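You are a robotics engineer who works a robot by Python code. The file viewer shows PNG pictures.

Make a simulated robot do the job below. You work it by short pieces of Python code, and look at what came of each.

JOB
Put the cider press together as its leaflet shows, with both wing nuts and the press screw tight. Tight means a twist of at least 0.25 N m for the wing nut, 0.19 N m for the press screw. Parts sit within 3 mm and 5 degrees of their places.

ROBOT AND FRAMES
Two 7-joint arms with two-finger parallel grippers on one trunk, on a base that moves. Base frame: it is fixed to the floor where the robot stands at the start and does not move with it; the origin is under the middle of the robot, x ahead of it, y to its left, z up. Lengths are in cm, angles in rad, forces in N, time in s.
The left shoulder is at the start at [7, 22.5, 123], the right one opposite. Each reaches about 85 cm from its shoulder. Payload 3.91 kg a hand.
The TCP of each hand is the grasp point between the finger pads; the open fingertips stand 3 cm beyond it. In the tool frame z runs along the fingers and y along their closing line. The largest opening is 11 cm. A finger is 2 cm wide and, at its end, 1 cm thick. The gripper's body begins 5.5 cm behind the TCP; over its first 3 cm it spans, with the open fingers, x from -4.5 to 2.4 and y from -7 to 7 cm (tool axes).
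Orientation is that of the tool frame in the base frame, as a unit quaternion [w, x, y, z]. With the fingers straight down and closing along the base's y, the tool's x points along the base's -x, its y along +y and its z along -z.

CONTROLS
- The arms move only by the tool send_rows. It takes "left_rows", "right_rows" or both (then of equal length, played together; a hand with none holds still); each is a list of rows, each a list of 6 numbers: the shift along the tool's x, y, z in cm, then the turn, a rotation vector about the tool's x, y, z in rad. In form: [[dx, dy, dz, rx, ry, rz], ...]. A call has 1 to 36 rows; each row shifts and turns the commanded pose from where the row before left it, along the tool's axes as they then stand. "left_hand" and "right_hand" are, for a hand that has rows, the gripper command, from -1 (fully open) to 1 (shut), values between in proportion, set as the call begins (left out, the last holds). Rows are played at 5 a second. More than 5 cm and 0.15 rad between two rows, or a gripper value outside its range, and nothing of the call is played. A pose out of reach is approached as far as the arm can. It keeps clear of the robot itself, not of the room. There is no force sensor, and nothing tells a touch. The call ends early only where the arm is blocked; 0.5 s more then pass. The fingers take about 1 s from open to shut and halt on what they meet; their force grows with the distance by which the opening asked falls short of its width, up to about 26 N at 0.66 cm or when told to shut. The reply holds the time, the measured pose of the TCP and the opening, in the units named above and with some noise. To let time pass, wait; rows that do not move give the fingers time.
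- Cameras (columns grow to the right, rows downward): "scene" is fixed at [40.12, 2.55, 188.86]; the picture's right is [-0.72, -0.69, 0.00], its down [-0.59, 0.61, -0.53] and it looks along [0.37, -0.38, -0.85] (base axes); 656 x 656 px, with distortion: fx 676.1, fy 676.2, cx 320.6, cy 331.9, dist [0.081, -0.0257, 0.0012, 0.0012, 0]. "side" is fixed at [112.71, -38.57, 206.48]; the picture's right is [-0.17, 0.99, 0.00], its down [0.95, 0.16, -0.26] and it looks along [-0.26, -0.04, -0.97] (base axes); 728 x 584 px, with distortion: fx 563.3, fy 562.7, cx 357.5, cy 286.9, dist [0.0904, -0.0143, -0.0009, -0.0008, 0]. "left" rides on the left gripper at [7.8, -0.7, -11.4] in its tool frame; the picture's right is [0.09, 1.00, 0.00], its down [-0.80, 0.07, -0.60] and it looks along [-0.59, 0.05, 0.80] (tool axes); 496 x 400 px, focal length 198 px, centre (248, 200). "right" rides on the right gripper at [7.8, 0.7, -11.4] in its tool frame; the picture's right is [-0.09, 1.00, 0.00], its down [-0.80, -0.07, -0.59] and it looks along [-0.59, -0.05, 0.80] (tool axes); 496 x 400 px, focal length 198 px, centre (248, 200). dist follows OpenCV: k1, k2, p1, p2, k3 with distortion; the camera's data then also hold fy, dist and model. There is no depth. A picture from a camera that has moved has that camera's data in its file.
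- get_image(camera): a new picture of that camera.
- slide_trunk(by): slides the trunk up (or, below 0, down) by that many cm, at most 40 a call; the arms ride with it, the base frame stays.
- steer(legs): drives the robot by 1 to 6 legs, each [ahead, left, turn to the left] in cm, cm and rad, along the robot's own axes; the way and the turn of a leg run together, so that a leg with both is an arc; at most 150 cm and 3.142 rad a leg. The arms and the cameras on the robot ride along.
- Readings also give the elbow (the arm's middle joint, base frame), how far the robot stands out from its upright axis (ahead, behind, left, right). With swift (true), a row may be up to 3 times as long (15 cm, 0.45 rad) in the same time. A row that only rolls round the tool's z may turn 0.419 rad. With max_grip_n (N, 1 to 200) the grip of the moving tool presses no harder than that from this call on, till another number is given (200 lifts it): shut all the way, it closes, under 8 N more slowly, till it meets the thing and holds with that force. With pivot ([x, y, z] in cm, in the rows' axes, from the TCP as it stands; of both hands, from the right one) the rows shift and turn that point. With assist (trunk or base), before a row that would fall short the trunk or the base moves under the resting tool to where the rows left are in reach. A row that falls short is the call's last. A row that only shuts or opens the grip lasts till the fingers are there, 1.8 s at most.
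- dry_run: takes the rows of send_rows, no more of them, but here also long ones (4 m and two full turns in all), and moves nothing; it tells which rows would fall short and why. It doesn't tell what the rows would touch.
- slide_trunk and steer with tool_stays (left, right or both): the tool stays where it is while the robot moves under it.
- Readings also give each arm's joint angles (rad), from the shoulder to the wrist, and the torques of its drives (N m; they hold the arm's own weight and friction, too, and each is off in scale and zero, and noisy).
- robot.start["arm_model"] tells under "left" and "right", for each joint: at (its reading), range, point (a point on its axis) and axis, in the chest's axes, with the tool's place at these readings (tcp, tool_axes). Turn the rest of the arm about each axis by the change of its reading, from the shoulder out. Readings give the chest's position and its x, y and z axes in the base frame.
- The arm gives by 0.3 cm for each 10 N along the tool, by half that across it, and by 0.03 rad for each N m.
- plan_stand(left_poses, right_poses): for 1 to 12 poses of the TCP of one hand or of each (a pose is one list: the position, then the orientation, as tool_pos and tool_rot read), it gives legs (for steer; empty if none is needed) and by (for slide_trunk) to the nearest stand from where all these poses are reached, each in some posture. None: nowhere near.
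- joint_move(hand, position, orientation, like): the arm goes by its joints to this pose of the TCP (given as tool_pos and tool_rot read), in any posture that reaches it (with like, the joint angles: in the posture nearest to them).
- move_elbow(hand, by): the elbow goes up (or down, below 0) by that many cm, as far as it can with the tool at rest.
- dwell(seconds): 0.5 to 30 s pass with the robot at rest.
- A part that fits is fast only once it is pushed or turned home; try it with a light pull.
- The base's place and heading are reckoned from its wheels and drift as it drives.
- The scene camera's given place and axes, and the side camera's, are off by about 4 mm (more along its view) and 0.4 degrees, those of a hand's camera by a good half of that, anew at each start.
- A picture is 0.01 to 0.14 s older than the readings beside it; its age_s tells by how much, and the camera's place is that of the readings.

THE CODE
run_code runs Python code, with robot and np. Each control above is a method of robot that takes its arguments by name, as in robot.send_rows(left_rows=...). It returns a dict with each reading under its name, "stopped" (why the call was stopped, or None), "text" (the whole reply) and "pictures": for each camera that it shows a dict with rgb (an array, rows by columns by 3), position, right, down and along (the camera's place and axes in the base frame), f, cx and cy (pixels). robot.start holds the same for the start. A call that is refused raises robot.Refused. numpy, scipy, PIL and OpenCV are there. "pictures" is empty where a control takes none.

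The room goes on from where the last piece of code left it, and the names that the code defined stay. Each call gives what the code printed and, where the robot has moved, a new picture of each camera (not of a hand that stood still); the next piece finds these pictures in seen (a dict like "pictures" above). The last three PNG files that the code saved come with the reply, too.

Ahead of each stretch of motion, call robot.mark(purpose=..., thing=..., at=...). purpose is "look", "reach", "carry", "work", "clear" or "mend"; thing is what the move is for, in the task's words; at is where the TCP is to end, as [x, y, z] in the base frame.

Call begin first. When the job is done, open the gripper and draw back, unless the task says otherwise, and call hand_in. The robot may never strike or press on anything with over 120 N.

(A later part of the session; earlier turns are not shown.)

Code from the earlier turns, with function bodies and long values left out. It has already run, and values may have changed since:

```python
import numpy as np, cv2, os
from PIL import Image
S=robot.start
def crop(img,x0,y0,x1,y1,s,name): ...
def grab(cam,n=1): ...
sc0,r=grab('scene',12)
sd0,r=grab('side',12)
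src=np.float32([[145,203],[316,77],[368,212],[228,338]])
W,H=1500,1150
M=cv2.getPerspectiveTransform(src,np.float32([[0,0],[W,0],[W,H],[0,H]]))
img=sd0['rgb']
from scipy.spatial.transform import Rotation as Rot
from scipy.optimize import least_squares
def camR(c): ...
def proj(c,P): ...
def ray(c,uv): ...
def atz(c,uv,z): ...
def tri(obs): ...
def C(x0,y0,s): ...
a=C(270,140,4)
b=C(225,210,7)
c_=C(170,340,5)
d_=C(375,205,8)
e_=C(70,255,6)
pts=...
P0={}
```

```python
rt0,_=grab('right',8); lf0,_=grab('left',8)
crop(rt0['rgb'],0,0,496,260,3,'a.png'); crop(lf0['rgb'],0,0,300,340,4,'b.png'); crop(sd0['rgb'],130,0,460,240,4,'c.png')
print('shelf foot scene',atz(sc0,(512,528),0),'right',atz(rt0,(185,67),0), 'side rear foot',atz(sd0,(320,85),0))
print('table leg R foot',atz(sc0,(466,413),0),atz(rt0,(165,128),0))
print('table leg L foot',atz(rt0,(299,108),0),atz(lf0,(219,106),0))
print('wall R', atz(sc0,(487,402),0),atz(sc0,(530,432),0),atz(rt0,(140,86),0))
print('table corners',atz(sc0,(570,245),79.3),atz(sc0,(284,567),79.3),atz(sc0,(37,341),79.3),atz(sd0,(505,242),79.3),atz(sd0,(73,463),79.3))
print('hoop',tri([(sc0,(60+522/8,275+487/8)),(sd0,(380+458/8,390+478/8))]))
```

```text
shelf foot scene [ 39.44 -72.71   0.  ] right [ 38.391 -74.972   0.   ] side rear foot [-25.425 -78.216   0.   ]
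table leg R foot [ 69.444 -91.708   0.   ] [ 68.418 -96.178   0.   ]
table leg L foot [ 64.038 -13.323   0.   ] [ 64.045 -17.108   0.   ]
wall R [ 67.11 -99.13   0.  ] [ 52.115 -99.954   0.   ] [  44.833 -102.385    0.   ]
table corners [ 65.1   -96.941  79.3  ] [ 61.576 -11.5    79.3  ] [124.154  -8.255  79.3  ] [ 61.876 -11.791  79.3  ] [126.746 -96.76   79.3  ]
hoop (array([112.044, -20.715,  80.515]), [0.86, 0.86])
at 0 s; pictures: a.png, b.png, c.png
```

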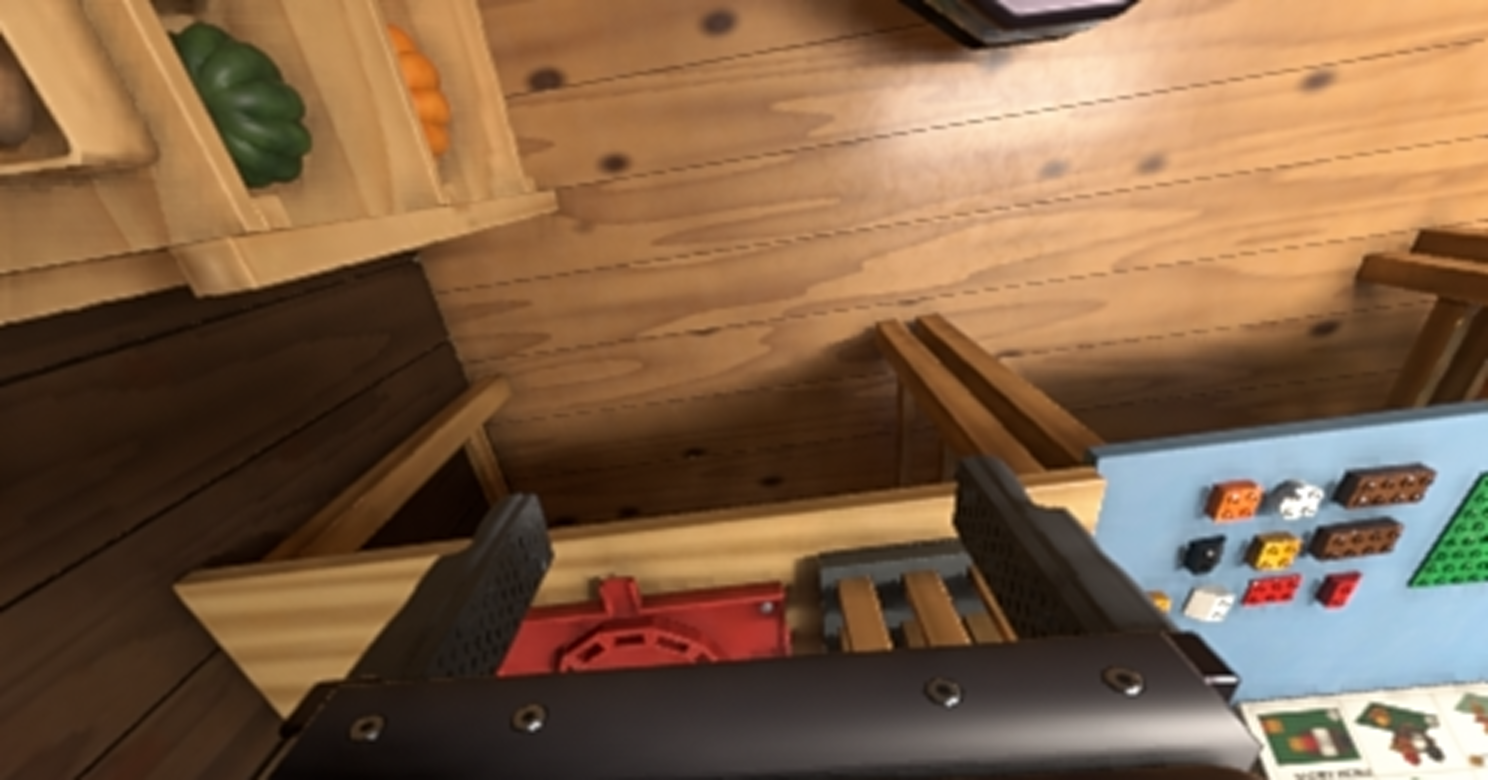

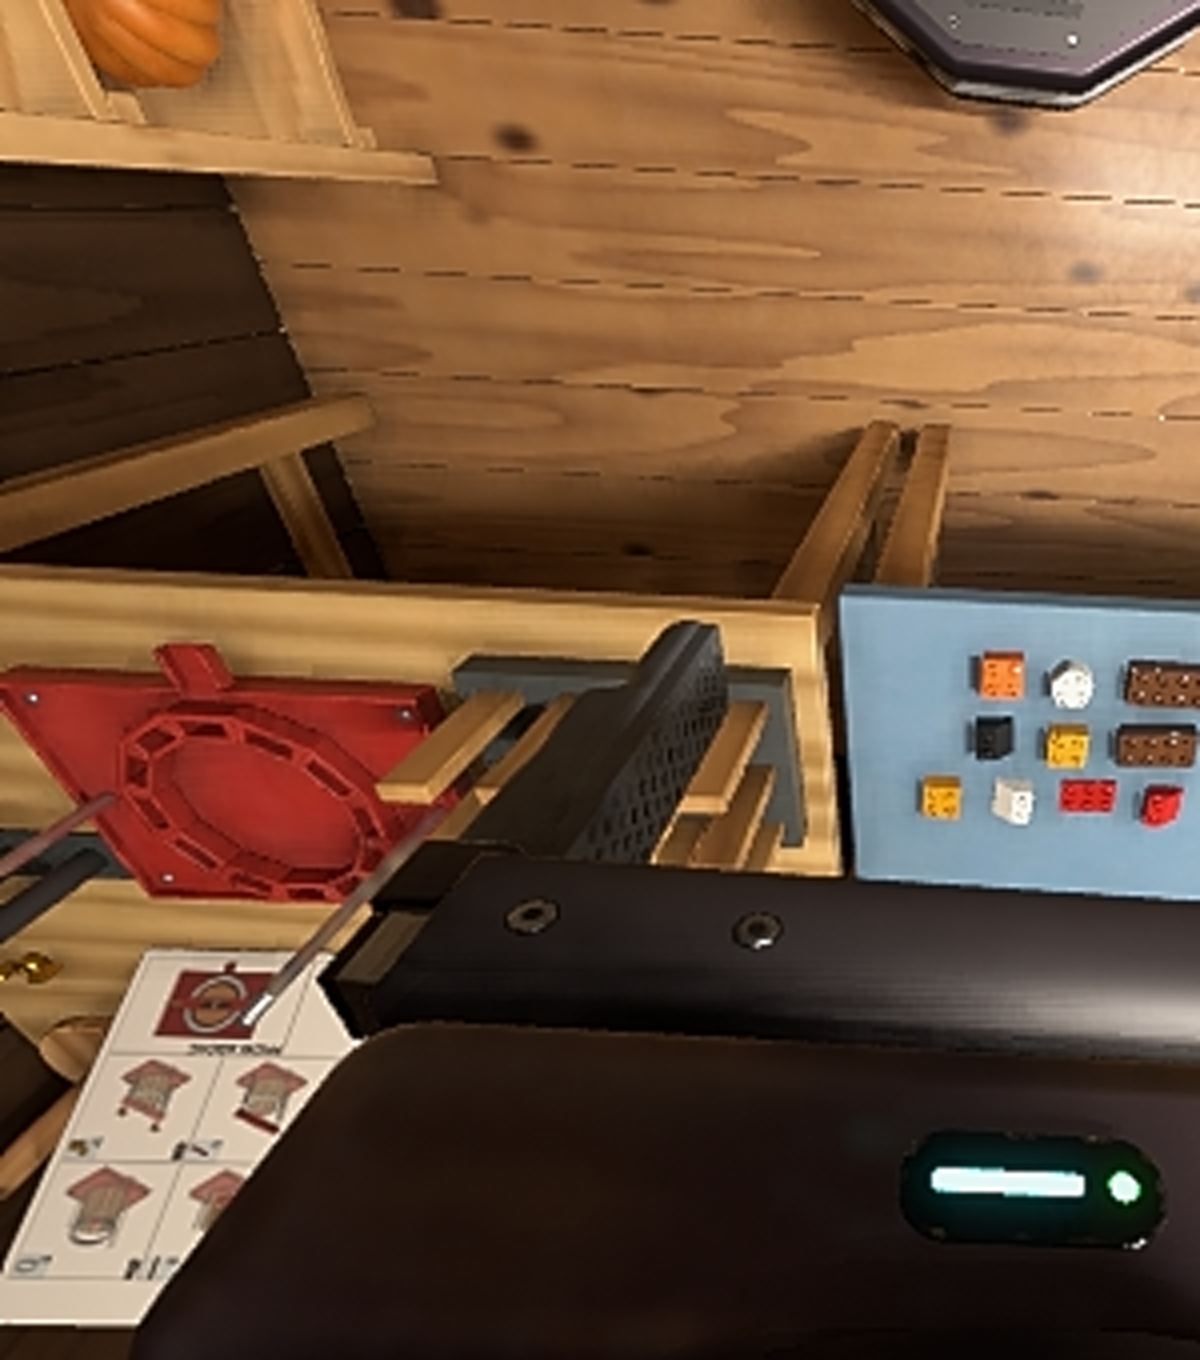

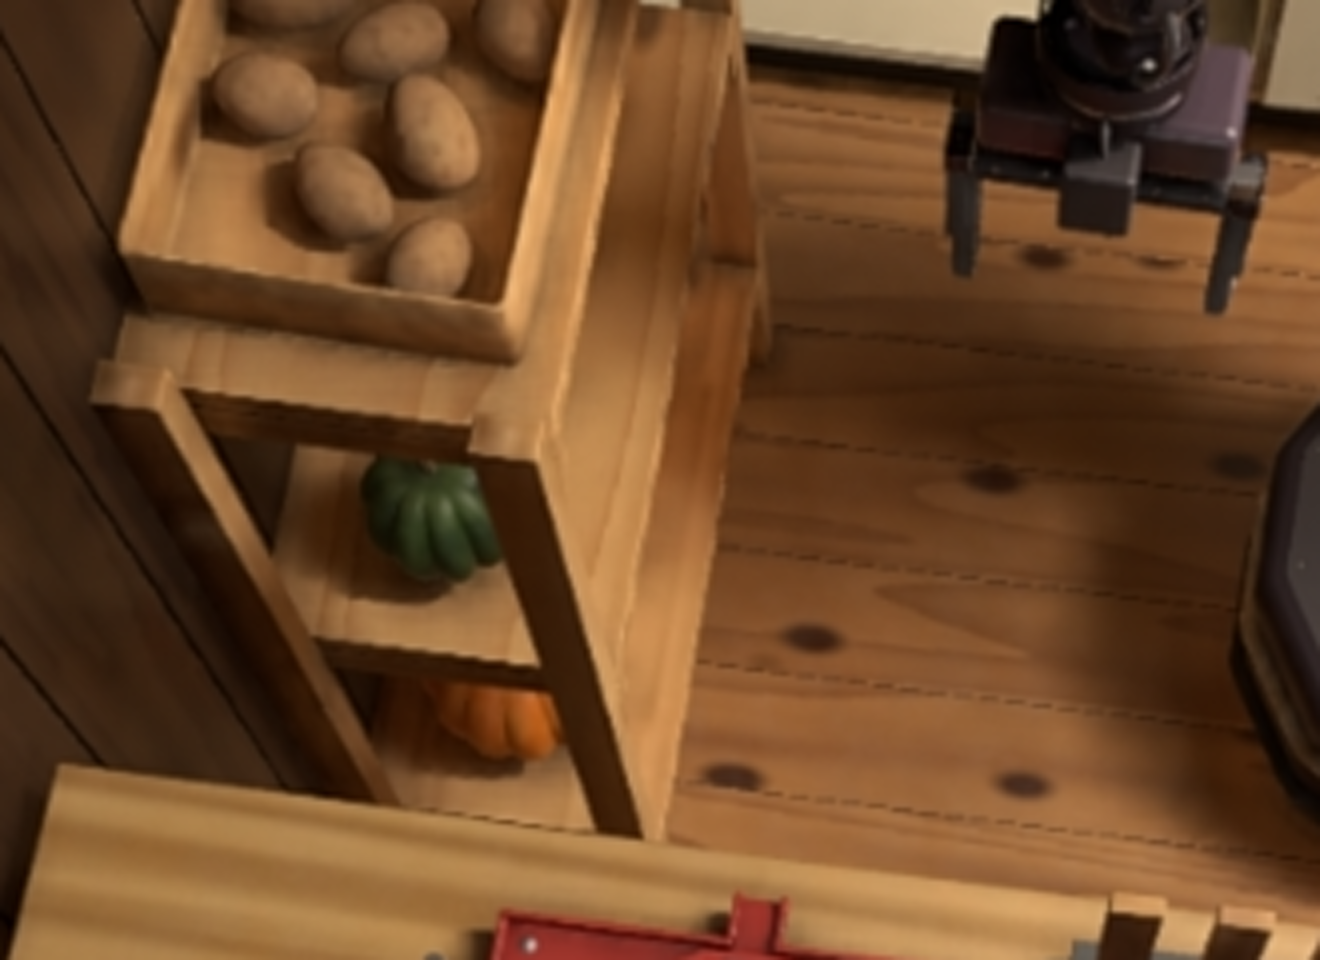

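```python
AM=S['arm_model']
def fk(h,q):
    m=AM[h]; R=np.eye(3); t=np.zeros(3); pts=[]
    for i in range(7):
        ax=np.array(m['axis'][i]);ax=ax/np.linalg.norm(ax); p=np.array(m['point'][i])
        pts.append(R@p+t)
        Ri=Rot.from_rotvec(ax*(q[i]-m['at'][i])).as_matrix()
        t=R@(p-Ri@p)+t; R=R@Ri
    return R@np.array(m['tcp'])+t, R@np.array(m['tool_axes']).T, np.array(pts)
def Rdown(phi,tilt=0,tdir=0):
    # tool x (camera side) at azimuth phi (deg), fingers down; optional lean of fingers toward azimuth tdir
    p=np.radians(phi); x=np.array([np.cos(p),np.sin(p),0]); z=np.array([0,0,-1.]); R=np.c_[x,np.cross(z,x),z]
    if tilt:
        d=np.array([np.cos(np.radians(tdir)),np.sin(np.radians(tdir)),0]); ax=np.cross(z,d)
        R=Rot.from_rotvec(ax*np.radians(tilt)).as_matrix()@R
    return R
def Rz(a): return Rot.from_rotvec([0,0,a]).as_matrix()
def ik(h,p,R,stand,q0,w=0.02):
    x0,y0,hd,cz=stand
    pl=Rz(-hd)@(np.array(p,float)-[x0,y0,cz])-[0.48,0.16,0]; Rl=Rz(-hd)@R
    rg=np.array(AM[h]['range']); q0=np.clip(q0,rg[:,0]+1e-3,rg[:,1]-1e-3)
    def f(q):
        a,b,_=fk(h,q); return np.r_[a-pl,30*Rot.from_matrix(b@Rl.T).as_rotvec(),w*(q-q0)*[1,1,1,1,1,1,0.1]*5]
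    s=least_squares(f,q0,bounds=(rg[:,0],rg[:,1]),max_nfev=60)
    a,b,pts=fk(h,s.x)
    return s.x,np.linalg.norm(s.fun[:6]),(Rz(hd)@(pts[3]+[0.48,0.16,0]))+[x0,y0,cz]
qL=np.array(S['left_joint angles']); qR=np.array(S['right_joint angles'])
cen=np.array([79.7,-54.3])
for stand in [(35,-40,0,123),(38,-40,0,123),(36,-42,-0.15,123)]:
    print(stand); q=qL.copy()
    for name,p,phi in [('st00',(67.8,-33.5,95),272),('st03',(67,-16,95),272),('st03hi',(67,-16,112),272),('st23',(78,-15.7,95),272)]+[('s%d'%t,(*(cen+8.2*np.array([np.cos(np.radians(t)),np.sin(np.radians(t))])),z),ph) for t,ph,z in [(60,330,97),(0,270,97),(0,270,118),(-30,240,97),(-60,210,97),(-90,180,97),(90,180,97),(180,270,97),(240,330,97)]]+[('hoop',(103.3,-20.7,82.5),270)]:
        q,e,el=ik('left',p,Rdown(phi),stand,q); print(name,q.round(2),round(e,2),el.round(0))
```

```text
(35, -40, 0, 123)
st00 [ 2.44  0.03 -2.45  2.27 -0.46  0.29 -1.13] 0.0 [ 62. -17. 145.]
st03 [ 2.38  0.95 -2.57  2.42 -1.06  0.09 -1.84] 0.0 [ 56.   7. 135.]
st03hi [ 2.83  0.99 -2.32  2.41 -1.4   0.68 -1.88] 0.0 [ 49.   7. 139.]
st23 [ 2.22  0.77 -2.47  2.03 -1.02  0.24 -1.99] 0.0 [ 61.   3. 135.]
s60 [ 2.01 -0.17 -2.19  1.35 -0.97  0.58 -0.54] 0.0 [ 69. -24. 135.]
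s0 [ 1.72 -0.4  -1.93  0.71 -1.37  0.4  -2.01] 1.22 [ 69. -31. 126.]
s0 [ 2.47 -0.4  -2.49  1.05 -0.37  1.29 -1.19] 1.98 [ 60. -30. 143.]
s-30 [ 1.67 -0.4  -1.78  0.74 -1.4   0.24 -2.5 ] 3.28 [ 69. -31. 125.]
s-60 [ 1.64 -0.4  -1.68  0.83 -1.42  0.14 -2.95] 4.16 [ 69. -31. 125.]
s-90 [ 1.95 -0.4  -2.04  1.18 -0.99  0.53 -3.  ] 4.57 [ 67. -30. 132.]
s90 [ 2.1  -0.12 -2.2   1.57 -0.88  0.53 -3.  ] 0.0 [ 68. -22. 137.]
s180 [ 2.13 -0.33 -2.06  1.57 -0.88  0.53 -1.19] 0.0 [ 66. -28. 137.]
s240 [ 1.64 -0.4  -1.65  1.05 -1.47  0.11 -0.63] 2.15 [ 69. -31. 125.]
hoop [ 1.4  -0.05 -2.57  0.28 -0.91  0.82 -2.4 ] 1.48 [ 71. -20. 116.]
(38, -40, 0, 123)
st00 [ 2.47  0.02 -2.41  2.35 -0.46  0.24 -1.05] 0.0 [ 65. -18. 146.]
st03 [ 2.25  1.11 -2.39  2.51 -1.23  0.01 -1.82] 0.01 [ 57.   9. 131.]
st03hi [ 2.85  1.08 -2.24  2.51 -1.47  0.72 -1.83] 0.0 [ 51.   9. 138.]
st23 [ 2.23  0.85 -2.44  2.13 -1.07  0.18 -1.96] 0.0 [ 62.   5. 135.]
s60 [ 2.02 -0.13 -2.12  1.47 -1.01  0.5  -0.48] 0.0 [ 72. -23. 135.]
s0 [ 1.79 -0.4  -1.99  0.85 -1.32  0.48 -1.87] 0.01 [ 72. -31. 128.]
s0 [ 2.52 -0.4  -2.41  1.12 -0.47  1.27 -1.22] 0.92 [ 62. -30. 144.]
s-30 [ 1.65 -0.4  -1.71  0.79 -1.46  0.16 -2.46] 2.15 [ 72. -31. 125.]
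s-60 [ 1.63 -0.4  -1.65  0.9  -1.45  0.11 -2.88] 3.27 [ 72. -31. 125.]
s-90 [ 1.92 -0.4  -1.95  1.22 -1.09  0.45 -3.  ] 3.79 [ 71. -31. 132.]
s90 [ 2.03 -0.06 -2.06  1.65 -1.02  0.42 -3.  ] 0.0 [ 72. -21. 136.]
s180 [ 2.05 -0.29 -1.94  1.63 -1.03  0.43 -1.19] 0.0 [ 70. -28. 135.]
s240 [ 1.65 -0.4  -1.65  1.15 -1.47  0.11 -0.54] 1.78 [ 72. -31. 125.]
hoop [ 1.43  0.01 -2.37  0.39 -1.05  0.65 -2.52] 0.0 [ 75. -18. 118.]
(36, -42, -0.15, 123)
st00 [ 2.49  0.23 -2.57  2.44 -0.52  0.18 -1.12] 0.0 [ 66. -17. 145.]
st03 [ 2.45  1.49 -2.57  2.51 -1.47 -0.05 -1.97] 0.63 [ 54.   9. 124.]
st03hi [ 2.97  1.08 -2.48  2.5  -1.47  0.66 -1.8 ] 4.63 [ 54.   5. 138.]
st23 [ 2.37  1.17 -2.57  2.16 -1.22  0.11 -2.1 ] 0.0 [ 60.   5. 131.]
s60 [ 2.01  0.14 -2.14  1.61 -1.05  0.42 -0.49] 0.0 [ 74. -22. 135.]
s0 [ 1.94 -0.13 -2.19  1.19 -1.07  0.58 -1.63] 0.0 [ 73. -30. 133.]
s0 [ 2.33 -0.24 -2.23  0.99 -1.34  1.07 -1.9 ] 0.0 [ 66. -32. 142.]
s-30 [ 1.95 -0.28 -2.24  1.09 -1.01  0.67 -2.08] 0.0 [ 71. -34. 132.]
s-60 [ 1.96 -0.35 -2.22  1.09 -1.01  0.67 -2.53] 0.0 [ 70. -36. 132.]
s-90 [ 2.   -0.35 -2.15  1.21 -0.99  0.62 -2.93] 0.0 [ 70. -36. 134.]
s90 [ 2.13  0.14 -2.21  1.81 -0.92  0.42 -2.94] 0.0 [ 73. -22. 138.]
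s180 [ 2.12 -0.09 -2.07  1.8  -0.91  0.42 -1.1 ] 0.0 [ 71. -29. 138.]
s240 [ 2.06 -0.31 -2.11  1.42 -0.94  0.57 -0.17] 0.0 [ 70. -35. 135.]
hoop [ 1.59  0.31 -2.52  0.76 -0.82  0.64 -2.29] 0.0 [ 76. -17. 122.]
at 0 s; pictures: none, as the robot has not moved
```

```python
o,d=ray(sd0,(256,107.5)); print('shelf top', o+d*(38-o[0])/d[0]); o,d=ray(sd0,(256,78)); print('crate',atz(sd0,(256,78),100),atz(sd0,(256,78),95))
def fk_fast(h,q):
    m=AM[h]
    if 'A' not in m:
        m['A']=np.array(m['axis'],float); m['A']/=np.linalg.norm(m['A'],axis=1)[:,None]; m['P']=np.array(m['point'],float)
        m['K']=[np.array([[0,-a[2],a[1]],[a[2],0,-a[0]],[-a[1],a[0],0]]) for a in m['A']]; m['K2']=[k@k for k in m['K']]
        m['T']=np.array(m['tcp'],float); m['TA']=np.array(m['tool_axes'],float).T
    R=np.eye(3);t=np.zeros(3);pts=np.zeros((7,3));ax=np.zeros((7,3))
    for i in range(7):
        p=m['P'][i]; pts[i]=R@p+t; ax[i]=R@m['A'][i]; a=q[i]-m['at'][i]
        Ri=np.eye(3)+np.sin(a)*m['K'][i]+(1-np.cos(a))*m['K2'][i]
        t=R@(p-Ri@p)+t;R=R@Ri
    return R@m['T']+t,R@m['TA'],pts,ax
def logR(R):
    v=np.array([R[2,1]-R[1,2],R[0,2]-R[2,0],R[1,0]-R[0,1]])/2; s=np.linalg.norm(v); c=(np.trace(R)-1)/2
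    return v if s<1e-9 else v/s*np.arctan2(s,c)
def ikm(h,p,R,stand,q0,it=60):
    x0,y0,hd,cz=stand
    pl=Rz(-hd)@(np.array(p,float)-[x0,y0,cz])-[0.48,0.16,0]; Rl=Rz(-hd)@R
    rg=np.array(AM[h]['range']); q=np.array(q0,float)
    for k in range(it):
        a,b,pts,ax=fk_fast(h,q); e=np.r_[pl-a,30*logR(Rl@b.T)]
        J=np.r_[np.cross(ax,a-pts).T,30*ax.T]
        Ji=J.T@np.linalg.inv(J@J.T+0.5*np.eye(6))
        g=np.exp(-(q-rg[:,0])/0.2)-np.exp(-(rg[:,1]-q)/0.2)
        dq=Ji@e+(np.eye(7)-np.linalg.pinv(J)@J)@g*(0.15 if k<it-5 else 0)
        dq*=min(1,0.4/np.abs(dq).max()); q=q+dq
    mg=np.minimum(q-rg[:,0],rg[:,1]-q); mg[3]=min(mg[3],q[3]-0.3)
    return q,(mg.min() if np.linalg.norm(e)<0.3 else -np.linalg.norm(e)),(Rz(hd)@(pts[3]+[0.48,0.16,0]))+[x0,y0,cz]
def sock(t,z): return (*(cen+8.2*np.array([np.cos(np.radians(t)),np.sin(np.radians(t))])),z)
T=[((67.8,-33.5,95),272),((67,-16,95),272),((67,-16,112),272),(sock(0,97),270),(sock(0,117),270),(sock(-30,97),240),(sock(-60,97),210),(sock(-60,117),210),(sock(-90,97),180),(sock(90,97),180),(sock(240,97),330)]
import time,itertools
t0=time.time();res=[]
for x0,y0,hd,cz in itertools.product([26,31,36],[-38,-43],[-0.1,-0.25,-0.4],[113,123,133]):
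    q=np.array([2.3,0.3,-2.2,1.8,-0.8,0.4,-1.5]);ms=[]
    for p,ph in T:
        q,m,el=ikm('left',p,Rdown(ph),(x0,y0,hd,cz),q,25); ms.append(m)
    res.append((min(ms),(x0,y0,hd,cz),np.round(ms,2)))
res.sort(key=lambda r:-r[0]); print(time.time()-t0)
for r in res[:12]: print(round(r[0],2),r[1],r[2])
```

```text
shelf top [ 38.    -77.077  81.315]
crate [ 42.273 -72.779 100.   ] [ 38.965 -74.386  95.   ]
12.709996223449707
-0.05 (31, -43, -0.4, 133) [ 0.22  0.2  -0.05  0.13  0.23  0.34  0.33  0.31  0.13 -0.01  0.3 ]
-0.07 (26, -43, -0.4, 133) [ 0.35  0.27  0.11  0.08  0.18  0.3   0.24  0.17  0.06 -0.07  0.3 ]
-0.09 (31, -38, -0.4, 133) [ 0.29  0.16 -0.09  0.13  0.22  0.31  0.23  0.24  0.13  0.06  0.27]
-0.14 (36, -43, -0.25, 133) [ 0.19  0.13 -0.14  0.17  0.27  0.3   0.22  0.25  0.14  0.08  0.29]
-0.15 (31, -43, -0.1, 123) [ 0.28  0.07 -0.15  0.11 -0.   -0.04 -0.09 -0.09 -0.08  0.06  0.08]
-0.15 (31, -43, -0.1, 133) [ 0.32  0.32 -0.07  0.06  0.08 -0.1  -0.15 -0.08 -0.13  0.02  0.06]
-0.17 (31, -38, -0.25, 133) [ 0.33  0.24 -0.17  0.16  0.17 -0.02 -0.09 -0.03 -0.07  0.06  0.1 ]
-0.2 (36, -38, -0.1, 113) [ 0.16 -0.06 -0.2   0.02 -0.04 -0.12 -0.18 -0.14 -0.17  0.23 -0.07]
-0.2 (36, -43, -0.1, 133) [ 0.29  0.2  -0.2   0.2   0.22  0.05 -0.03  0.02 -0.07  0.08  0.1 ]
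-0.21 (36, -38, -0.1, 123) [ 0.21 -0.   -0.06  0.03 -0.04 -0.13 -0.21 -0.17 -0.21  0.17 -0.08]
-0.21 (36, -43, -0.4, 133) [ 0.1   0.08 -0.21  0.17  0.26  0.36  0.38  0.36  0.22  0.08  0.3 ]
-0.22 (31, -43, -0.1, 113) [ 0.23 -0.09 -0.22  0.08 -0.17 -0.03 -0.08 -0.1  -0.07  0.09  0.08]
at 0 s; pictures: none, as the robot has not moved
```

```python
T=[((67.8,-33.5,95),272),((67,-16,95),272),((67,-16,112),272),((78,-15.7,95),272),(sock(0,97),270),(sock(0,117),270),(sock(-30,97),240),(sock(-60,97),210),(sock(-60,117),210),(sock(-90,97),180),(sock(90,97),180),(sock(240,97),330),(sock(60,97),330)]
t0=time.time();res=[]
for x0,y0,hd,cz in itertools.product([27,33],[-10,-17,-24],[-0.15,0.05,0.25],[118,126,134]):
    q=np.array([2.3,0.3,2.2,1.8,0.8,0.4,1.5]); q=np.array(qR);ms=[]
    for p,ph in T:
        q,m,el=ikm('right',p,Rdown(ph),(x0,y0,hd,cz),q,25); ms.append(m)
    res.append((min(ms),(x0,y0,hd,cz),np.round(ms,2)))
res.sort(key=lambda r:-r[0]); print(time.time()-t0)
for r in res[:8]: print(round(r[0],2),r[1],r[2])
st=res[0][1];q=np.array(qR)
for p,ph in T:
    q,m,el=ikm('right',p,Rdown(ph),st,q,40); print(np.round(p,0),ph,q.round(2),round(m,2),el.round(0))
```

```text
13.998379468917847
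0.01 (33, -10, 0.25, 126) [0.06 0.02 0.08 0.01 0.44 0.18 0.52 0.46 0.2  0.47 0.41 0.3  0.4 ]
-0.03 (33, -10, 0.25, 118) [-0.03  0.07  0.13  0.07  0.3  -0.01  0.4   0.4   0.02  0.4   0.38  0.19  0.33]
-0.03 (27, -10, 0.25, 126) [ 0.25  0.04  0.12 -0.03  0.21  0.09  0.22  0.33  0.17  0.49  0.46  0.32  0.3 ]
-0.09 (27, -10, 0.25, 118) [ 0.18  0.1   0.06  0.01  0.32 -0.09  0.33  0.4  -0.01  0.39  0.39  0.21  0.26]
-0.11 (33, -10, 0.25, 134) [ 0.22 -0.11  0.07 -0.09  0.21  0.31  0.24  0.39  0.35  0.49  0.15  0.57  0.35]
-0.11 (33, -17, 0.25, 118) [-0.03 -0.1  -0.06 -0.11  0.26 -0.    0.4   0.39  0.02  0.39  0.36  0.24  0.35]
-0.12 (27, -10, 0.25, 134) [ 0.25 -0.08  0.11 -0.12 -0.01  0.18 -0.02  0.06  0.26  0.25  0.27  0.34  0.17]
-0.15 (27, -17, 0.25, 118) [ 0.18 -0.09 -0.09 -0.15  0.32 -0.11  0.32  0.38 -0.03  0.38  0.35  0.25  0.26]
[ 68. -34.  95.] 272 [-0.28  1.96 -0.11  2.45 -1.02 -0.05  1.12] 0.06 [ 57. -55. 136.]
[ 67 -16  95] 272 [-1.06  2.54  0.82  2.36 -0.97  0.01  1.82] 0.02 [ 71. -39. 138.]
[ 67 -16 112] 272 [-0.55  2.41  1.03  2.43 -1.14  0.62  1.85] 0.08 [ 63. -45. 146.]
[ 78. -16.  95.] 272 [-1.07  2.55  0.78  2.01 -0.95  0.18  1.53] 0.01 [ 72. -39. 137.]
[ 88. -54.  97.] 270 [-0.63  2.05  0.05  1.44 -0.98  0.46  0.43] 0.49 [ 61. -53. 136.]
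[ 88. -54. 117.] 270 [-0.29  2.4  -0.17  1.39 -1.17  0.87  0.31] 0.17 [ 58. -48. 147.]
[ 87. -58.  97.] 240 [-0.57  2.05 -0.1   1.39 -0.92  0.52  0.89] 0.52 [ 61. -53. 137.]
[ 84. -61.  97.] 210 [-0.37  1.99 -0.28  1.41 -0.95  0.49  1.31] 0.51 [ 58. -55. 136.]
[ 84. -61. 117.] 210 [-0.17  2.38 -0.4   1.37 -1.13  0.9   1.2 ] 0.19 [ 56. -49. 147.]
[ 80. -62.  97.] 180 [-0.06  1.98 -0.58  1.53 -0.95  0.44  1.81] 0.52 [ 54. -56. 137.]
[ 80. -46.  97.] 180 [-0.2   2.01 -0.24  1.93 -1.    0.25  2.25] 0.47 [ 56. -55. 138.]
[ 76. -61.  97.] 330 [-0.14  2.24 -0.81  1.75 -0.52  0.51 -0.57] 0.33 [ 55. -52. 143.]
[ 84. -47.  97.] 330 [-0.44  2.12 -0.11  1.78 -0.88  0.37 -0.36] 0.45 [ 60. -53. 139.]
at 0 s; pictures: none, as the robot has not moved
```

```python
from scipy.optimize import minimize
def ikbest(h,p,R,stand,q0):
    x0,y0,hd,cz=stand
    pl=Rz(-hd)@(np.array(p,float)-[x0,y0,cz])-[0.48,0.16,0]; Rl=Rz(-hd)@R
    rg=np.array(AM[h]['range']).copy(); rg[3,0]=0.3
    def ce(x):
        a,b,pts,ax=fk_fast(h,x[:7]); return np.r_[(pl-a)/30,logR(Rl@b.T)]
    def cj(x):
        a,b,pts,ax=fk_fast(h,x[:7]); return np.c_[-np.r_[np.cross(ax,a-pts).T/30,ax.T],np.zeros(6)]
    A=np.r_[np.c_[np.eye(7),-np.ones(7)],np.c_[-np.eye(7),-np.ones(7)]]; bb=np.r_[-rg[:,0],rg[:,1]]
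    s=minimize(lambda x:-x[7]+0.002*np.sum((x[:7]-q0)**2),np.r_[q0,0],jac=lambda x:np.r_[0.004*(x[:7]-q0),-1],constraints=[{'type':'eq','fun':ce,'jac':cj},{'type':'ineq','fun':lambda x:A@x+bb,'jac':lambda x:A}],method='SLSQP',options={'maxiter':40,'ftol':1e-5})
    q=s.x[:7]; a,b,pts,ax=fk_fast(h,q); e=np.linalg.norm(ce(s.x))
    return q,(s.x[7] if e<0.01 else -1-e),(Rz(hd)@(pts[3]+[0.48,0.16,0]))+[x0,y0,cz]
T=[((67.8,-33.5,95),272),((67,-16,95),272),((67,-16,113),272),(sock(0,97),270),(sock(0,113),270),(sock(-30,97),240),(sock(-60,97),210),(sock(-60,113),210),(sock(-90,97),180),(sock(-90,113),180),(sock(90,97),180),(sock(240,97),330)]
t0=time.time();res=[]
for x0,y0,hd,cz in itertools.product([29,33,37],[-40,-43],[-0.1,-0.2,-0.3],[123,131]):
    ms=[]
    for p,ph in T:
        q=np.array([2.3,0.3,-2.2,1.8,-0.8,0.4,-1.5+np.radians(ph-270)])
        q,m,el=ikbest('left',p,Rdown(ph),(x0,y0,hd,cz),q); ms.append(m)
    res.append((min(ms),(x0,y0,hd,cz),np.round(ms,2)))
res.sort(key=lambda r:-r[0]); print(time.time()-t0)
for r in res[:14]: print(round(r[0],2),r[1],r[2])
def quat(R):
    x,y,z,w=Rot.from_matrix(R).as_quat(); return [float(w),float(x),float(y),float(z)]
def pose(p,R): return [float(v) for v in p]+quat(R)
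print(robot.plan_stand(left_poses=[pose(p,Rdown(ph)) for p,ph in T]))
```

```text
5.845374345779419
0.02 (29, -43, -0.3, 131) [0.31 0.26 0.08 0.36 0.29 0.31 0.24 0.25 0.11 0.15 0.02 0.35]
-0.08 (33, -43, -0.1, 131) [ 0.34  0.25 -0.04  0.16  0.16 -0.02 -0.08 -0.04 -0.06 -0.01  0.08  0.11]
-0.1 (29, -40, -0.2, 123) [ 0.31  0.1  -0.1   0.12 -0.01 -0.02 -0.07 -0.07 -0.04 -0.04  0.08  0.12]
-0.11 (37, -40, -0.1, 123) [ 0.17 -0.03 -0.11  0.16  0.09  0.   -0.08 -0.09 -0.07 -0.08  0.22  0.04]
-0.11 (29, -40, -0.2, 131) [ 0.39  0.28 -0.04  0.09  0.11 -0.07 -0.11 -0.06 -0.08 -0.04  0.05  0.1 ]
-0.12 (33, -43, -0.3, 123) [ 0.07 -0.12  0.01  0.37  0.28  0.37  0.33  0.26  0.22  0.22  0.11  0.37]
-0.12 (33, -43, -0.1, 123) [ 0.23  0.09 -0.12  0.19  0.1   0.03 -0.03 -0.05 -0.02 -0.03  0.12  0.12]
-0.12 (37, -40, -0.1, 131) [ 0.29  0.12 -0.09  0.15  0.15 -0.04 -0.12 -0.09 -0.11 -0.07  0.17  0.03]
-0.13 (29, -43, -0.1, 123) [ 0.35  0.15 -0.02  0.04 -0.03 -0.08 -0.13 -0.1  -0.09 -0.08  0.06  0.08]
-0.14 (37, -43, -0.2, 131) [ 0.17  0.08 -0.14  0.39  0.39  0.28  0.21  0.22  0.11  0.17  0.15  0.24]
-0.17 (29, -43, -0.1, 131) [ 0.4   0.3   0.03  0.01  0.04 -0.14 -0.17 -0.11 -0.13 -0.08  0.03  0.06]
-0.18 (33, -40, -0.1, 123) [ 0.28  0.11 -0.02  0.04  0.01 -0.11 -0.18 -0.14 -0.14 -0.12  0.15  0.01]
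-0.2 (33, -40, -0.2, 123) [ 0.2   0.02 -0.2   0.25  0.16  0.1   0.02 -0.01  0.02  0.    0.15  0.15]
-0.22 (33, -40, -0.1, 131) [ 0.39  0.24  0.05  0.    0.03 -0.15 -0.22 -0.15 -0.19 -0.13  0.11 -0.01]
{'stopped': None, 'text': 'legs: [[30.0, -45.0, 0.0], [0.0, 0.0, -0.524]]\nby: 10.0', 'legs': [[30.0, -45.0, 0.0], [0.0, 0.0, -0.524]], 'by': 10.0, 'pictures': {}}
at 0 s; pictures: scene, side
```

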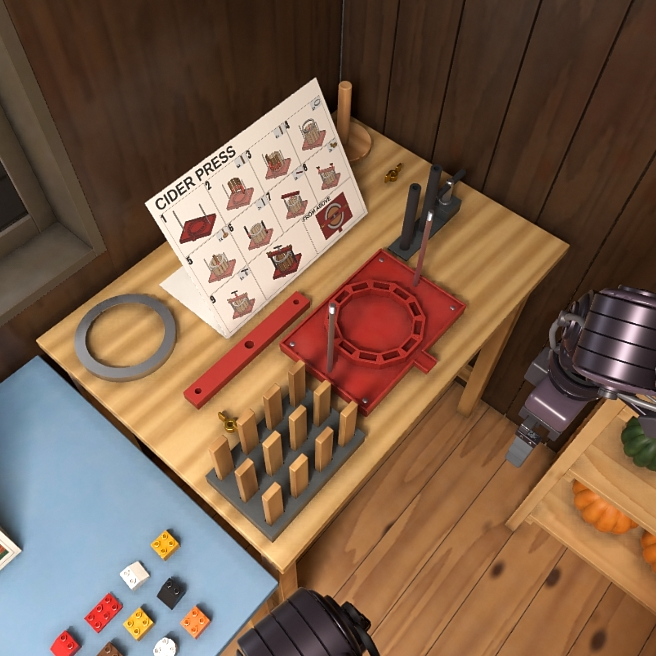

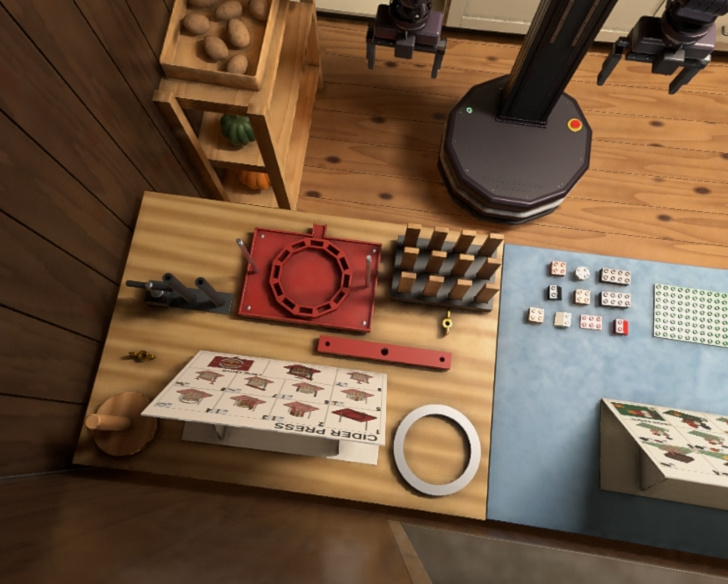

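```python
rng=np.random.default_rng(0)
sols=[]
for k in range(30):
    rg=np.array(AM['right']['range']); q0=rng.uniform(rg[:,0],rg[:,1])
    q,m,el=ikbest('right',(75,-35,100),Rdown(270),(31,-15,0,125),q0)
    if m>0: sols.append((round(m,2),q.round(2),el.round(0)))
for s in sorted(sols,key=lambda s:-s[0])[:14]: print(s)
```

```text
(np.float64(0.31), array([ 2.15,  0.74, -2.25,  1.99, -1.16,  0.27,  1.16]), array([ 58., -56., 137.]))
(np.float64(0.16), array([-0.99,  2.4 ,  0.88,  1.99, -1.15,  0.28,  1.17]), array([ 58., -56., 137.]))
at 0 s; pictures: none, as the robot has not moved
```

```python
def seed(h,ph): return np.array([2.3,0.3,-2.2,1.8,-0.8,0.4,(-1.5+np.radians(ph-270)) if h=='left' else (1.3-np.radians(ph-270))])
T=[((67.8,-33.5,95),272),((67.8,-33.5,113),272),((67,-16,95),272),((67,-16,113),272),((78,-15.7,95),272),(sock(0,97),270),(sock(0,113),270),(sock(-60,97),210),(sock(-60,113),210),(sock(-90,97),180),(sock(-90,113),180),(sock(90,97),180),(sock(240,97),330),(sock(60,97),330)]
t0=time.time();res=[]
for x0,y0,hd,cz in itertools.product([27,32,36],[-15,-22,-29],[0,0.2,0.4],[123,131]):
    if np.hypot(x0-64,y0+15)<31: continue
    ms=[]
    for p,ph in T:
        q,m,el=ikbest('right',p,Rdown(ph),(x0,y0,hd,cz),seed('right',ph)); ms.append(m)
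    res.append((min(ms),(x0,y0,hd,cz),np.round(ms,2)))
res.sort(key=lambda r:-r[0]); print(time.time()-t0)
for r in res[:14]: print(round(r[0],2),r[1],r[2])
st=res[0][1]
for p,ph in T:
    q,m,el=ikbest('right',p,Rdown(ph),st,seed('right',ph)); print(np.round(p,0),ph,q.round(2),round(m,2),el.round(0))
```

```text
5.333058834075928
0.14 (32, -29, 0, 131) [0.43 0.36 0.2  0.25 0.14 0.37 0.23 0.35 0.17 0.33 0.14 0.34 0.31 0.38]
0.12 (27, -22, 0, 131) [0.41 0.38 0.37 0.42 0.28 0.34 0.17 0.34 0.14 0.33 0.12 0.37 0.32 0.37]
0.1 (36, -29, 0, 131) [0.4  0.25 0.19 0.25 0.18 0.37 0.23 0.33 0.15 0.31 0.1  0.28 0.29 0.38]
0.08 (27, -15, 0, 131) [0.38 0.29 0.44 0.48 0.42 0.32 0.13 0.32 0.1  0.32 0.08 0.35 0.31 0.35]
0.08 (32, -22, 0, 131) [0.4  0.26 0.37 0.44 0.34 0.35 0.18 0.33 0.12 0.31 0.08 0.36 0.29 0.37]
0.06 (32, -29, 0, 123) [0.41 0.4  0.22 0.27 0.15 0.3  0.15 0.26 0.09 0.23 0.06 0.29 0.2  0.33]
0.06 (27, -29, 0, 123) [0.44 0.44 0.21 0.22 0.06 0.29 0.11 0.27 0.09 0.25 0.08 0.34 0.24 0.33]
0.03 (32, -15, 0, 131) [0.36 0.2  0.45 0.41 0.43 0.34 0.14 0.32 0.08 0.3  0.03 0.34 0.27 0.35]
0.02 (36, -29, 0, 123) [0.29 0.29 0.2  0.29 0.19 0.3  0.16 0.24 0.07 0.19 0.02 0.22 0.15 0.33]
0.02 (27, -22, 0, 123) [0.39 0.36 0.39 0.43 0.3  0.26 0.05 0.24 0.03 0.22 0.02 0.3  0.2  0.3 ]
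0.02 (27, -29, 0.2, 131) [0.4  0.35 0.4  0.44 0.35 0.34 0.15 0.31 0.08 0.29 0.02 0.35 0.26 0.36]
0.01 (27, -29, 0, 131) [0.43 0.45 0.19 0.23 0.01 0.35 0.21 0.35 0.18 0.35 0.17 0.39 0.34 0.38]
-0.01 (32, -22, 0, 123) [ 0.3   0.3   0.4   0.47  0.35  0.27  0.09  0.22  0.03  0.18 -0.01  0.29  0.14  0.3 ]
-0.04 (27, -15, 0, 123) [ 0.33  0.25  0.46  0.46  0.41  0.23 -0.03  0.21 -0.04  0.2  -0.03  0.27  0.17  0.27]
[ 68. -34.  95.] 272 [ 1.78  0.29 -2.13  2.   -1.03 -0.01  1.61] 0.43 [ 68. -58. 136.]
[ 68. -34. 113.] 272 [ 2.28  0.38 -1.98  2.15 -1.1   0.48  1.71] 0.36 [ 61. -60. 149.]
[ 67 -16  95] 272 [ 1.55 -0.2  -1.88  1.49 -1.27  0.01  1.66] 0.2 [ 68. -43. 130.]
[ 67 -16 113] 272 [ 2.12 -0.15 -1.78  1.65 -1.22  0.52  1.81] 0.25 [ 64. -45. 146.]
[ 78. -16.  95.] 272 [ 1.48 -0.26 -1.83  1.   -1.33  0.06  1.25] 0.14 [ 67. -41. 128.]
[ 88. -54.  97.] 270 [ 1.77  0.6  -2.2   1.35 -1.1   0.27  0.77] 0.37 [ 64. -67. 135.]
[ 88. -54. 113.] 270 [ 2.19  0.56 -2.33  1.44 -1.24  0.56  0.78] 0.23 [ 61. -66. 145.]
[ 84. -61.  97.] 210 [ 1.82  0.84 -2.22  1.51 -1.12  0.2   1.7 ] 0.35 [ 60. -72. 135.]
[ 84. -61. 113.] 210 [ 2.29  0.78 -2.39  1.59 -1.29  0.48  1.71] 0.17 [ 57. -71. 145.]
[ 80. -62.  97.] 180 [ 1.86  0.98 -2.24  1.67 -1.14  0.12  2.24] 0.33 [ 57. -75. 135.]
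[ 80. -62. 113.] 180 [ 2.39  0.91 -2.43  1.76 -1.33  0.43  2.26] 0.14 [ 53. -74. 144.]
[ 80. -46.  97.] 180 [ 1.78  0.62 -2.12  1.73 -1.13  0.11  2.66] 0.34 [ 64. -67. 135.]
[ 76. -61.  97.] 330 [ 1.89  1.07 -2.25  1.85 -1.15  0.04 -0.31] 0.31 [ 54. -77. 135.]
[ 84. -47.  97.] 330 [ 1.8   0.54 -2.18  1.56 -1.08  0.2  -0.04] 0.38 [ 65. -65. 136.]
at 0 s; pictures: none, as the robot has not moved
```

```python
r=robot.get_image(camera='right'); print(r.keys()); print({k:v for k,v in r['pictures']['right'].items() if k!='rgb'})
for i in range(4):
    r=robot.get_image(camera='right'); print(r['pictures']['right']['position'],r['pictures']['right']['along'])
from scipy.spatial.transform import Slerp
def Rq(q): return Rot.from_quat([q[1],q[2],q[3],q[0]]).as_matrix()
CMD={h:[np.array(S[h+'_tool_pos'],float),Rq(S[h+'_tool_rot'])] for h in('left','right')}
LAST=dict(S)
def rows_from(h,poses):
    p,R=CMD[h]; rows=[]
    for p2,R2 in poses:
        p2=np.array(p2,float); rows.append([float(v) for v in np.r_[R.T@(p2-p),Rot.from_matrix(R.T@R2).as_rotvec()]]); p,R=p2,R2
    return rows
def line(p0,R0,p1,R1,v=4.0,w=0.13,n=None,ease=True):
    p0=np.array(p0,float);p1=np.array(p1,float); rv=Rot.from_matrix(R0.T@R1).as_rotvec()
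    k=1.5 if ease else 1
    if n is None: n=max(1,int(np.ceil(k*max(np.linalg.norm(p1-p0)/v,np.linalg.norm(rv)/w))))
    out=[]
    for i in range(1,n+1):
        s=i/n
        if ease: s=s*s*(3-2*s)
        out.append((p0+s*(p1-p0),R0@Rot.from_rotvec(rv*s).as_matrix()))
    return out
def azim(R): return np.degrees(np.arctan2(R[1,0],R[0,0]))%360
def show(r,h='right'):
    p=np.array(r[h+'_tool_pos']);R=Rq(r[h+'_tool_rot'])
    print('t',r['t'],'pos',p,'az %.2f'%azim(R),'err',(p-CMD[h][0]).round(2),'rot err',Rot.from_matrix(R@CMD[h][1].T).as_rotvec().round(4),'gap',r[h+'_finger_gap'],'stop',r['stopped'])
    print('   q',r[h+'_joint angles'],'tq',r[h+'_joint torques'],'el',r[h+'_elbow'],'chest',r['chest position'])
LOG=[]
def send(h,poses,hand=None,quiet=False,**kw):
    global LAST
    rows=rows_from(h,poses); a={h+'_rows':rows}
    if hand is not None: a[h+'_hand']=float(hand)
    r=robot.send_rows(**a,**kw); CMD[h]=[np.array(poses[-1][0],float),poses[-1][1]]; LAST=r
    LOG.append((h,CMD[h][0].copy(),CMD[h][1].copy(),{k:v for k,v in r.items() if k!='pictures'}))
    if not quiet or r['stopped']: show(r,h)
    if r['stopped']: print(r['text'])
    return r
def dry(h,poses):
    print(robot.dry_run(**{h+'_rows':rows_from(h,poses)})['text'])
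PL=line(*CMD['left'],(33,36,114),Rdown(240),v=4.8,w=0.14); print(len(PL)); dry('left',PL)
```

```text
dict_keys(['stopped', 'text', 'taken', 'pictures'])
{'position': array([ 35.65, -41.2 , 126.79]), 'right': array([0.087, 0.996, 0.001]), 'down': array([ 0.802, -0.07 ,  0.593]), 'along': array([ 0.591, -0.051, -0.805]), 'f': 198.4, 'cx': 248.0, 'cy': 200.0, 'age_s': 0.046}
[ 35.65 -41.2  126.79] [ 0.591 -0.051 -0.805]
[ 35.65 -41.2  126.79] [ 0.591 -0.051 -0.805]
[ 35.65 -41.2  126.79] [ 0.591 -0.051 -0.805]
[ 35.65 -41.2  126.79] [ 0.591 -0.051 -0.805]
13
left hand would fall short: row 10, 11, 12, 13 (row 10: joint 1, 5 at its end (1 is at the shoulder); short by 3.5 cm and 0.087 rad; another posture of the arm reaches the last pose; with assist the robot looks for a place from which the rows are in reach)
at 0 s; pictures: scene, side
```

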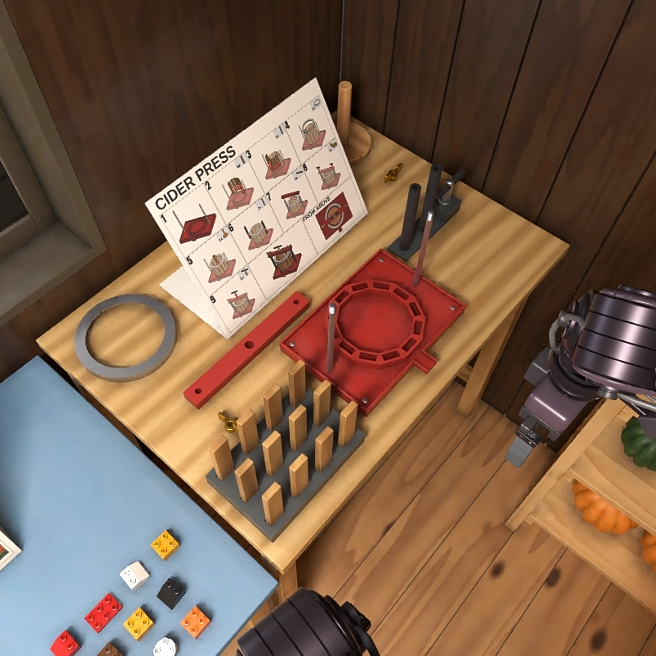

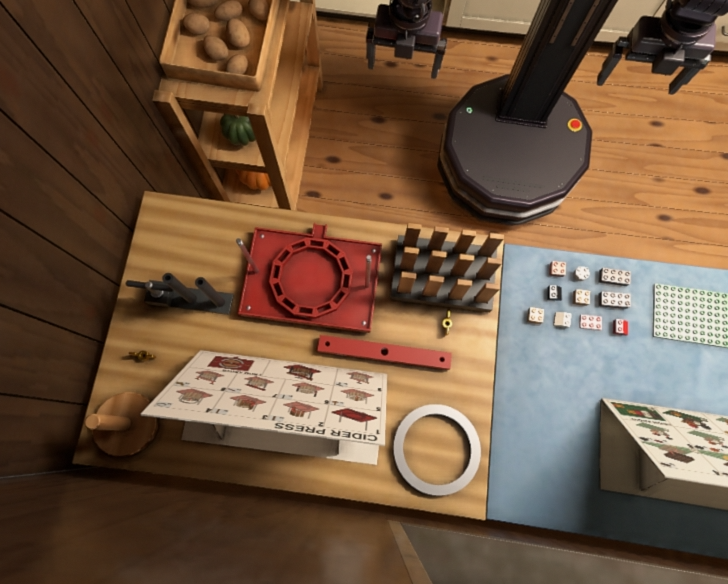

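```python
a1=robot.get_image(camera='left')['pictures']['left']['rgb'];a2=robot.get_image(camera='left')['pictures']['left']['rgb'];print(np.abs(a1.astype(int)-a2).mean())
for p,ph in [((42,38,108),240),((40,40,106),250),((45,35,110),240),((38,42,104),250)]:
    PL=line(*CMD['left'],p,Rdown(ph),v=4.8,w=0.14); print(p,len(PL)); dry('left',PL)
    print(ikbest('left',p,Rdown(ph),(0,0,0,123),seed('left',ph)))
```

```text
3.0055477150537633
(42, 38, 108) 13
left hand would fall short: row 10, 11, 13 (row 10: joint 3, 7 at its end (1 is at the shoulder); short by 2.6 cm and 0.052 rad; another posture of the arm reaches the last pose; with assist the robot looks for a place from which the rows are in reach)
(array([ 2.711,  1.066, -2.625,  1.913, -1.443,  0.438, -3.061]), np.float64(-0.05892535940523882), array([ 15.025,  48.686, 136.224]))
(40, 40, 106) 14
left hand would fall short: row 12, 13, 14 (row 12: joint 3, 5 at its end (1 is at the shoulder); short by 2.8 cm and 0.07 rad; another posture of the arm reaches the last pose; with assist the robot looks for a place from which the rows are in reach)
(array([ 2.728,  1.216, -2.625,  1.947, -1.525,  0.33 , -2.946]), np.float64(-0.05901567152749125), array([ 13.187,  50.686, 132.672]))
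(45, 35, 110) 12
every row is in reach
(array([ 2.632,  0.907, -2.558,  1.836, -1.379,  0.538, -2.994]), np.float64(0.007870044883238135), array([ 17.902,  45.868, 139.07 ]))
(38, 42, 104) 15
left hand would fall short: row 11, 12, 13, 14 (row 11: joint 3, 5 at its end (1 is at the shoulder); short by 0.5 cm and 0.017 rad; another posture of the arm reaches the last pose; with assist the robot looks for a place from which the rows are in reach)
(array([ 2.809,  1.357, -2.694,  1.971, -1.594,  0.228, -3.012]), np.float64(-0.1283991792389038), array([ 11.103,  52.027, 129.19 ]))
at 0 s; pictures: scene, side
```

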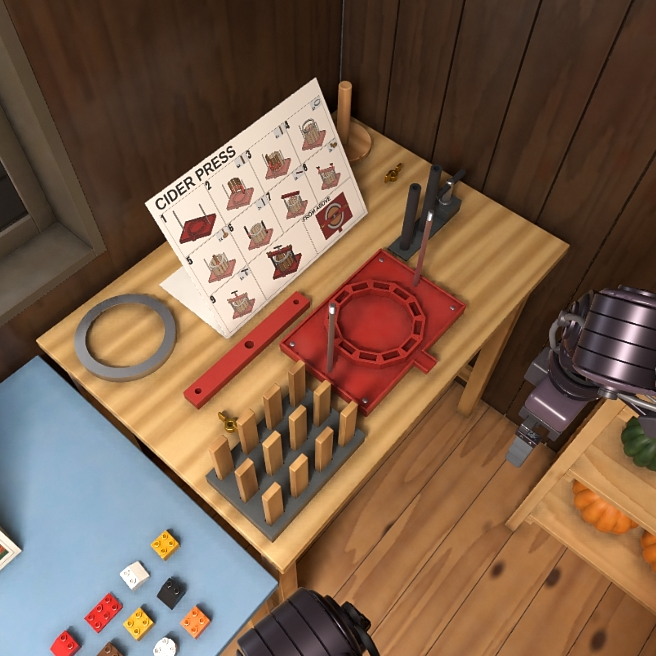

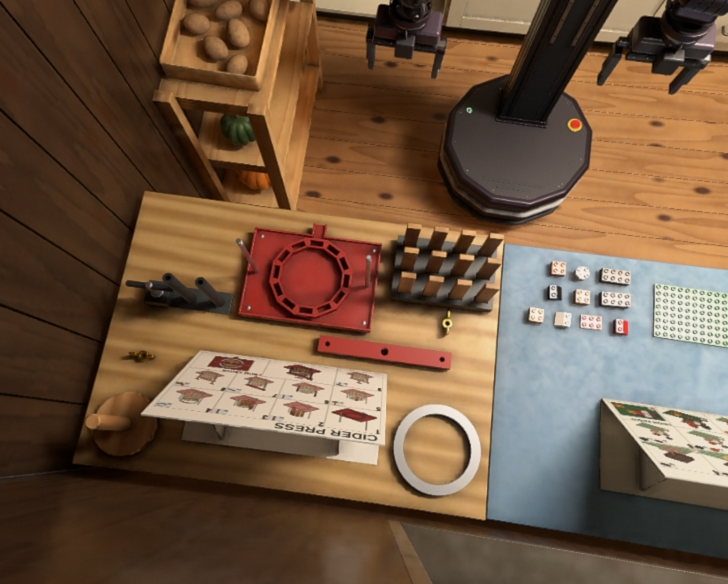

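```python
robot.mark(purpose='clear',thing='left hand out of the way of the staves',at=[45,35,110])
PL=line(*CMD['left'],(45,35,110),Rdown(245),v=4.8,w=0.14)
r=send('left',PL)
robot.mark(purpose='reach',thing='staves',at=[75.4,-67.5,125.4])
r=robot.slide_trunk(by=10); print(r['text'])
r=robot.steer(legs=[[32,-25.5,0]]); print(r['text'])
def sync(r):
    global LAST
    LAST=r
    for h in('left','right'): CMD[h]=[np.array(r[h+'_tool_pos'],float),Rq(r[h+'_tool_rot'])]
sync(r)
```

```text
t 3.6 pos [ 45.03  35.03 110.19] az 244.84 err [0.03 0.03 0.19] rot err [-0.003 -0.002 -0.003] gap 11.01 stop None
   q [2.658, 0.934, -2.566, 1.847, -1.393, 0.529, -2.923] tq [13.78, -11.52, 7.3, -2.26, -0.05, 0.27, -0.1] el [17.09, 46.14, 138.7] chest [0.41, 0.04, 122.91]
t: 5.3
left_tool_pos: [44.97, 35.14, 119.96]
left_tool_rot: [0.0, -0.536, 0.844, -0.003]
left_finger_gap: 11.01
left_joint angles: [2.655, 0.937, -2.562, 1.848, -1.395, 0.525, -2.923]
left_joint torques: [13.68, -11.26, 7.9, -2.53, -0.12, 0.35, -0.1]
left_elbow: [17.28, 45.85, 148.67]
right_tool_pos: [43.6, -41.65, 125.27]
right_tool_rot: [-0.002, 0.0, 1.0, 0.0]
right_finger_gap: 10.99
right_joint angles: [-0.225, 2.309, 0.271, 1.731, -1.4, 0.7, 1.984]
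right_joint torques: [12.33, 8.83, 6.19, -6.04, -0.16, 0.4, -0.1]
right_elbow: [13.23, -44.17, 152.4]
trunk travel left (down, up): [-82.5, 11.5]
robot x, y, heading: [-0.0, -0.36, -0.001]
stands out: [51.7, 26.5, 54.1, 52.1]
chest position: [0.43, -0.1, 132.92]
chest axes: [[1.0, 0.0, -0.0036], [0.0, 1.0, 0.0002], [0.0036, -0.0002, 1.0]]
t: 8.6
left_tool_pos: [76.28, 9.91, 119.98]
left_tool_rot: [0.001, -0.53, 0.848, -0.001]
left_finger_gap: 11.01
left_joint angles: [2.658, 0.937, -2.562, 1.85, -1.396, 0.527, -2.923]
left_joint torques: [13.64, -10.71, 7.17, -1.82, -0.12, 0.08, 0.02]
left_elbow: [49.15, 21.31, 148.47]
right_tool_pos: [74.11, -66.85, 125.44]
right_tool_rot: [0.0, 0.005, 1.0, 0.0]
right_finger_gap: 10.99
right_joint angles: [-0.222, 2.309, 0.271, 1.733, -1.401, 0.702, 1.983]
right_joint torques: [11.81, 8.2, 5.85, -5.24, -0.11, 0.18, -0.04]
right_elbow: [43.86, -69.14, 152.86]
trunk travel left (down, up): [-82.5, 11.5]
robot x, y, heading: [30.95, -24.64, -0.009]
stands out: [51.7, 26.5, 54.0, 52.1]
chest position: [31.64, -24.73, 133.1]
chest axes: [[0.9999, -0.0107, -0.0041], [0.0107, 0.9999, 0.0006], [0.0041, -0.0006, 1.0]]
at 9 s; pictures: scene, right, left, side
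```

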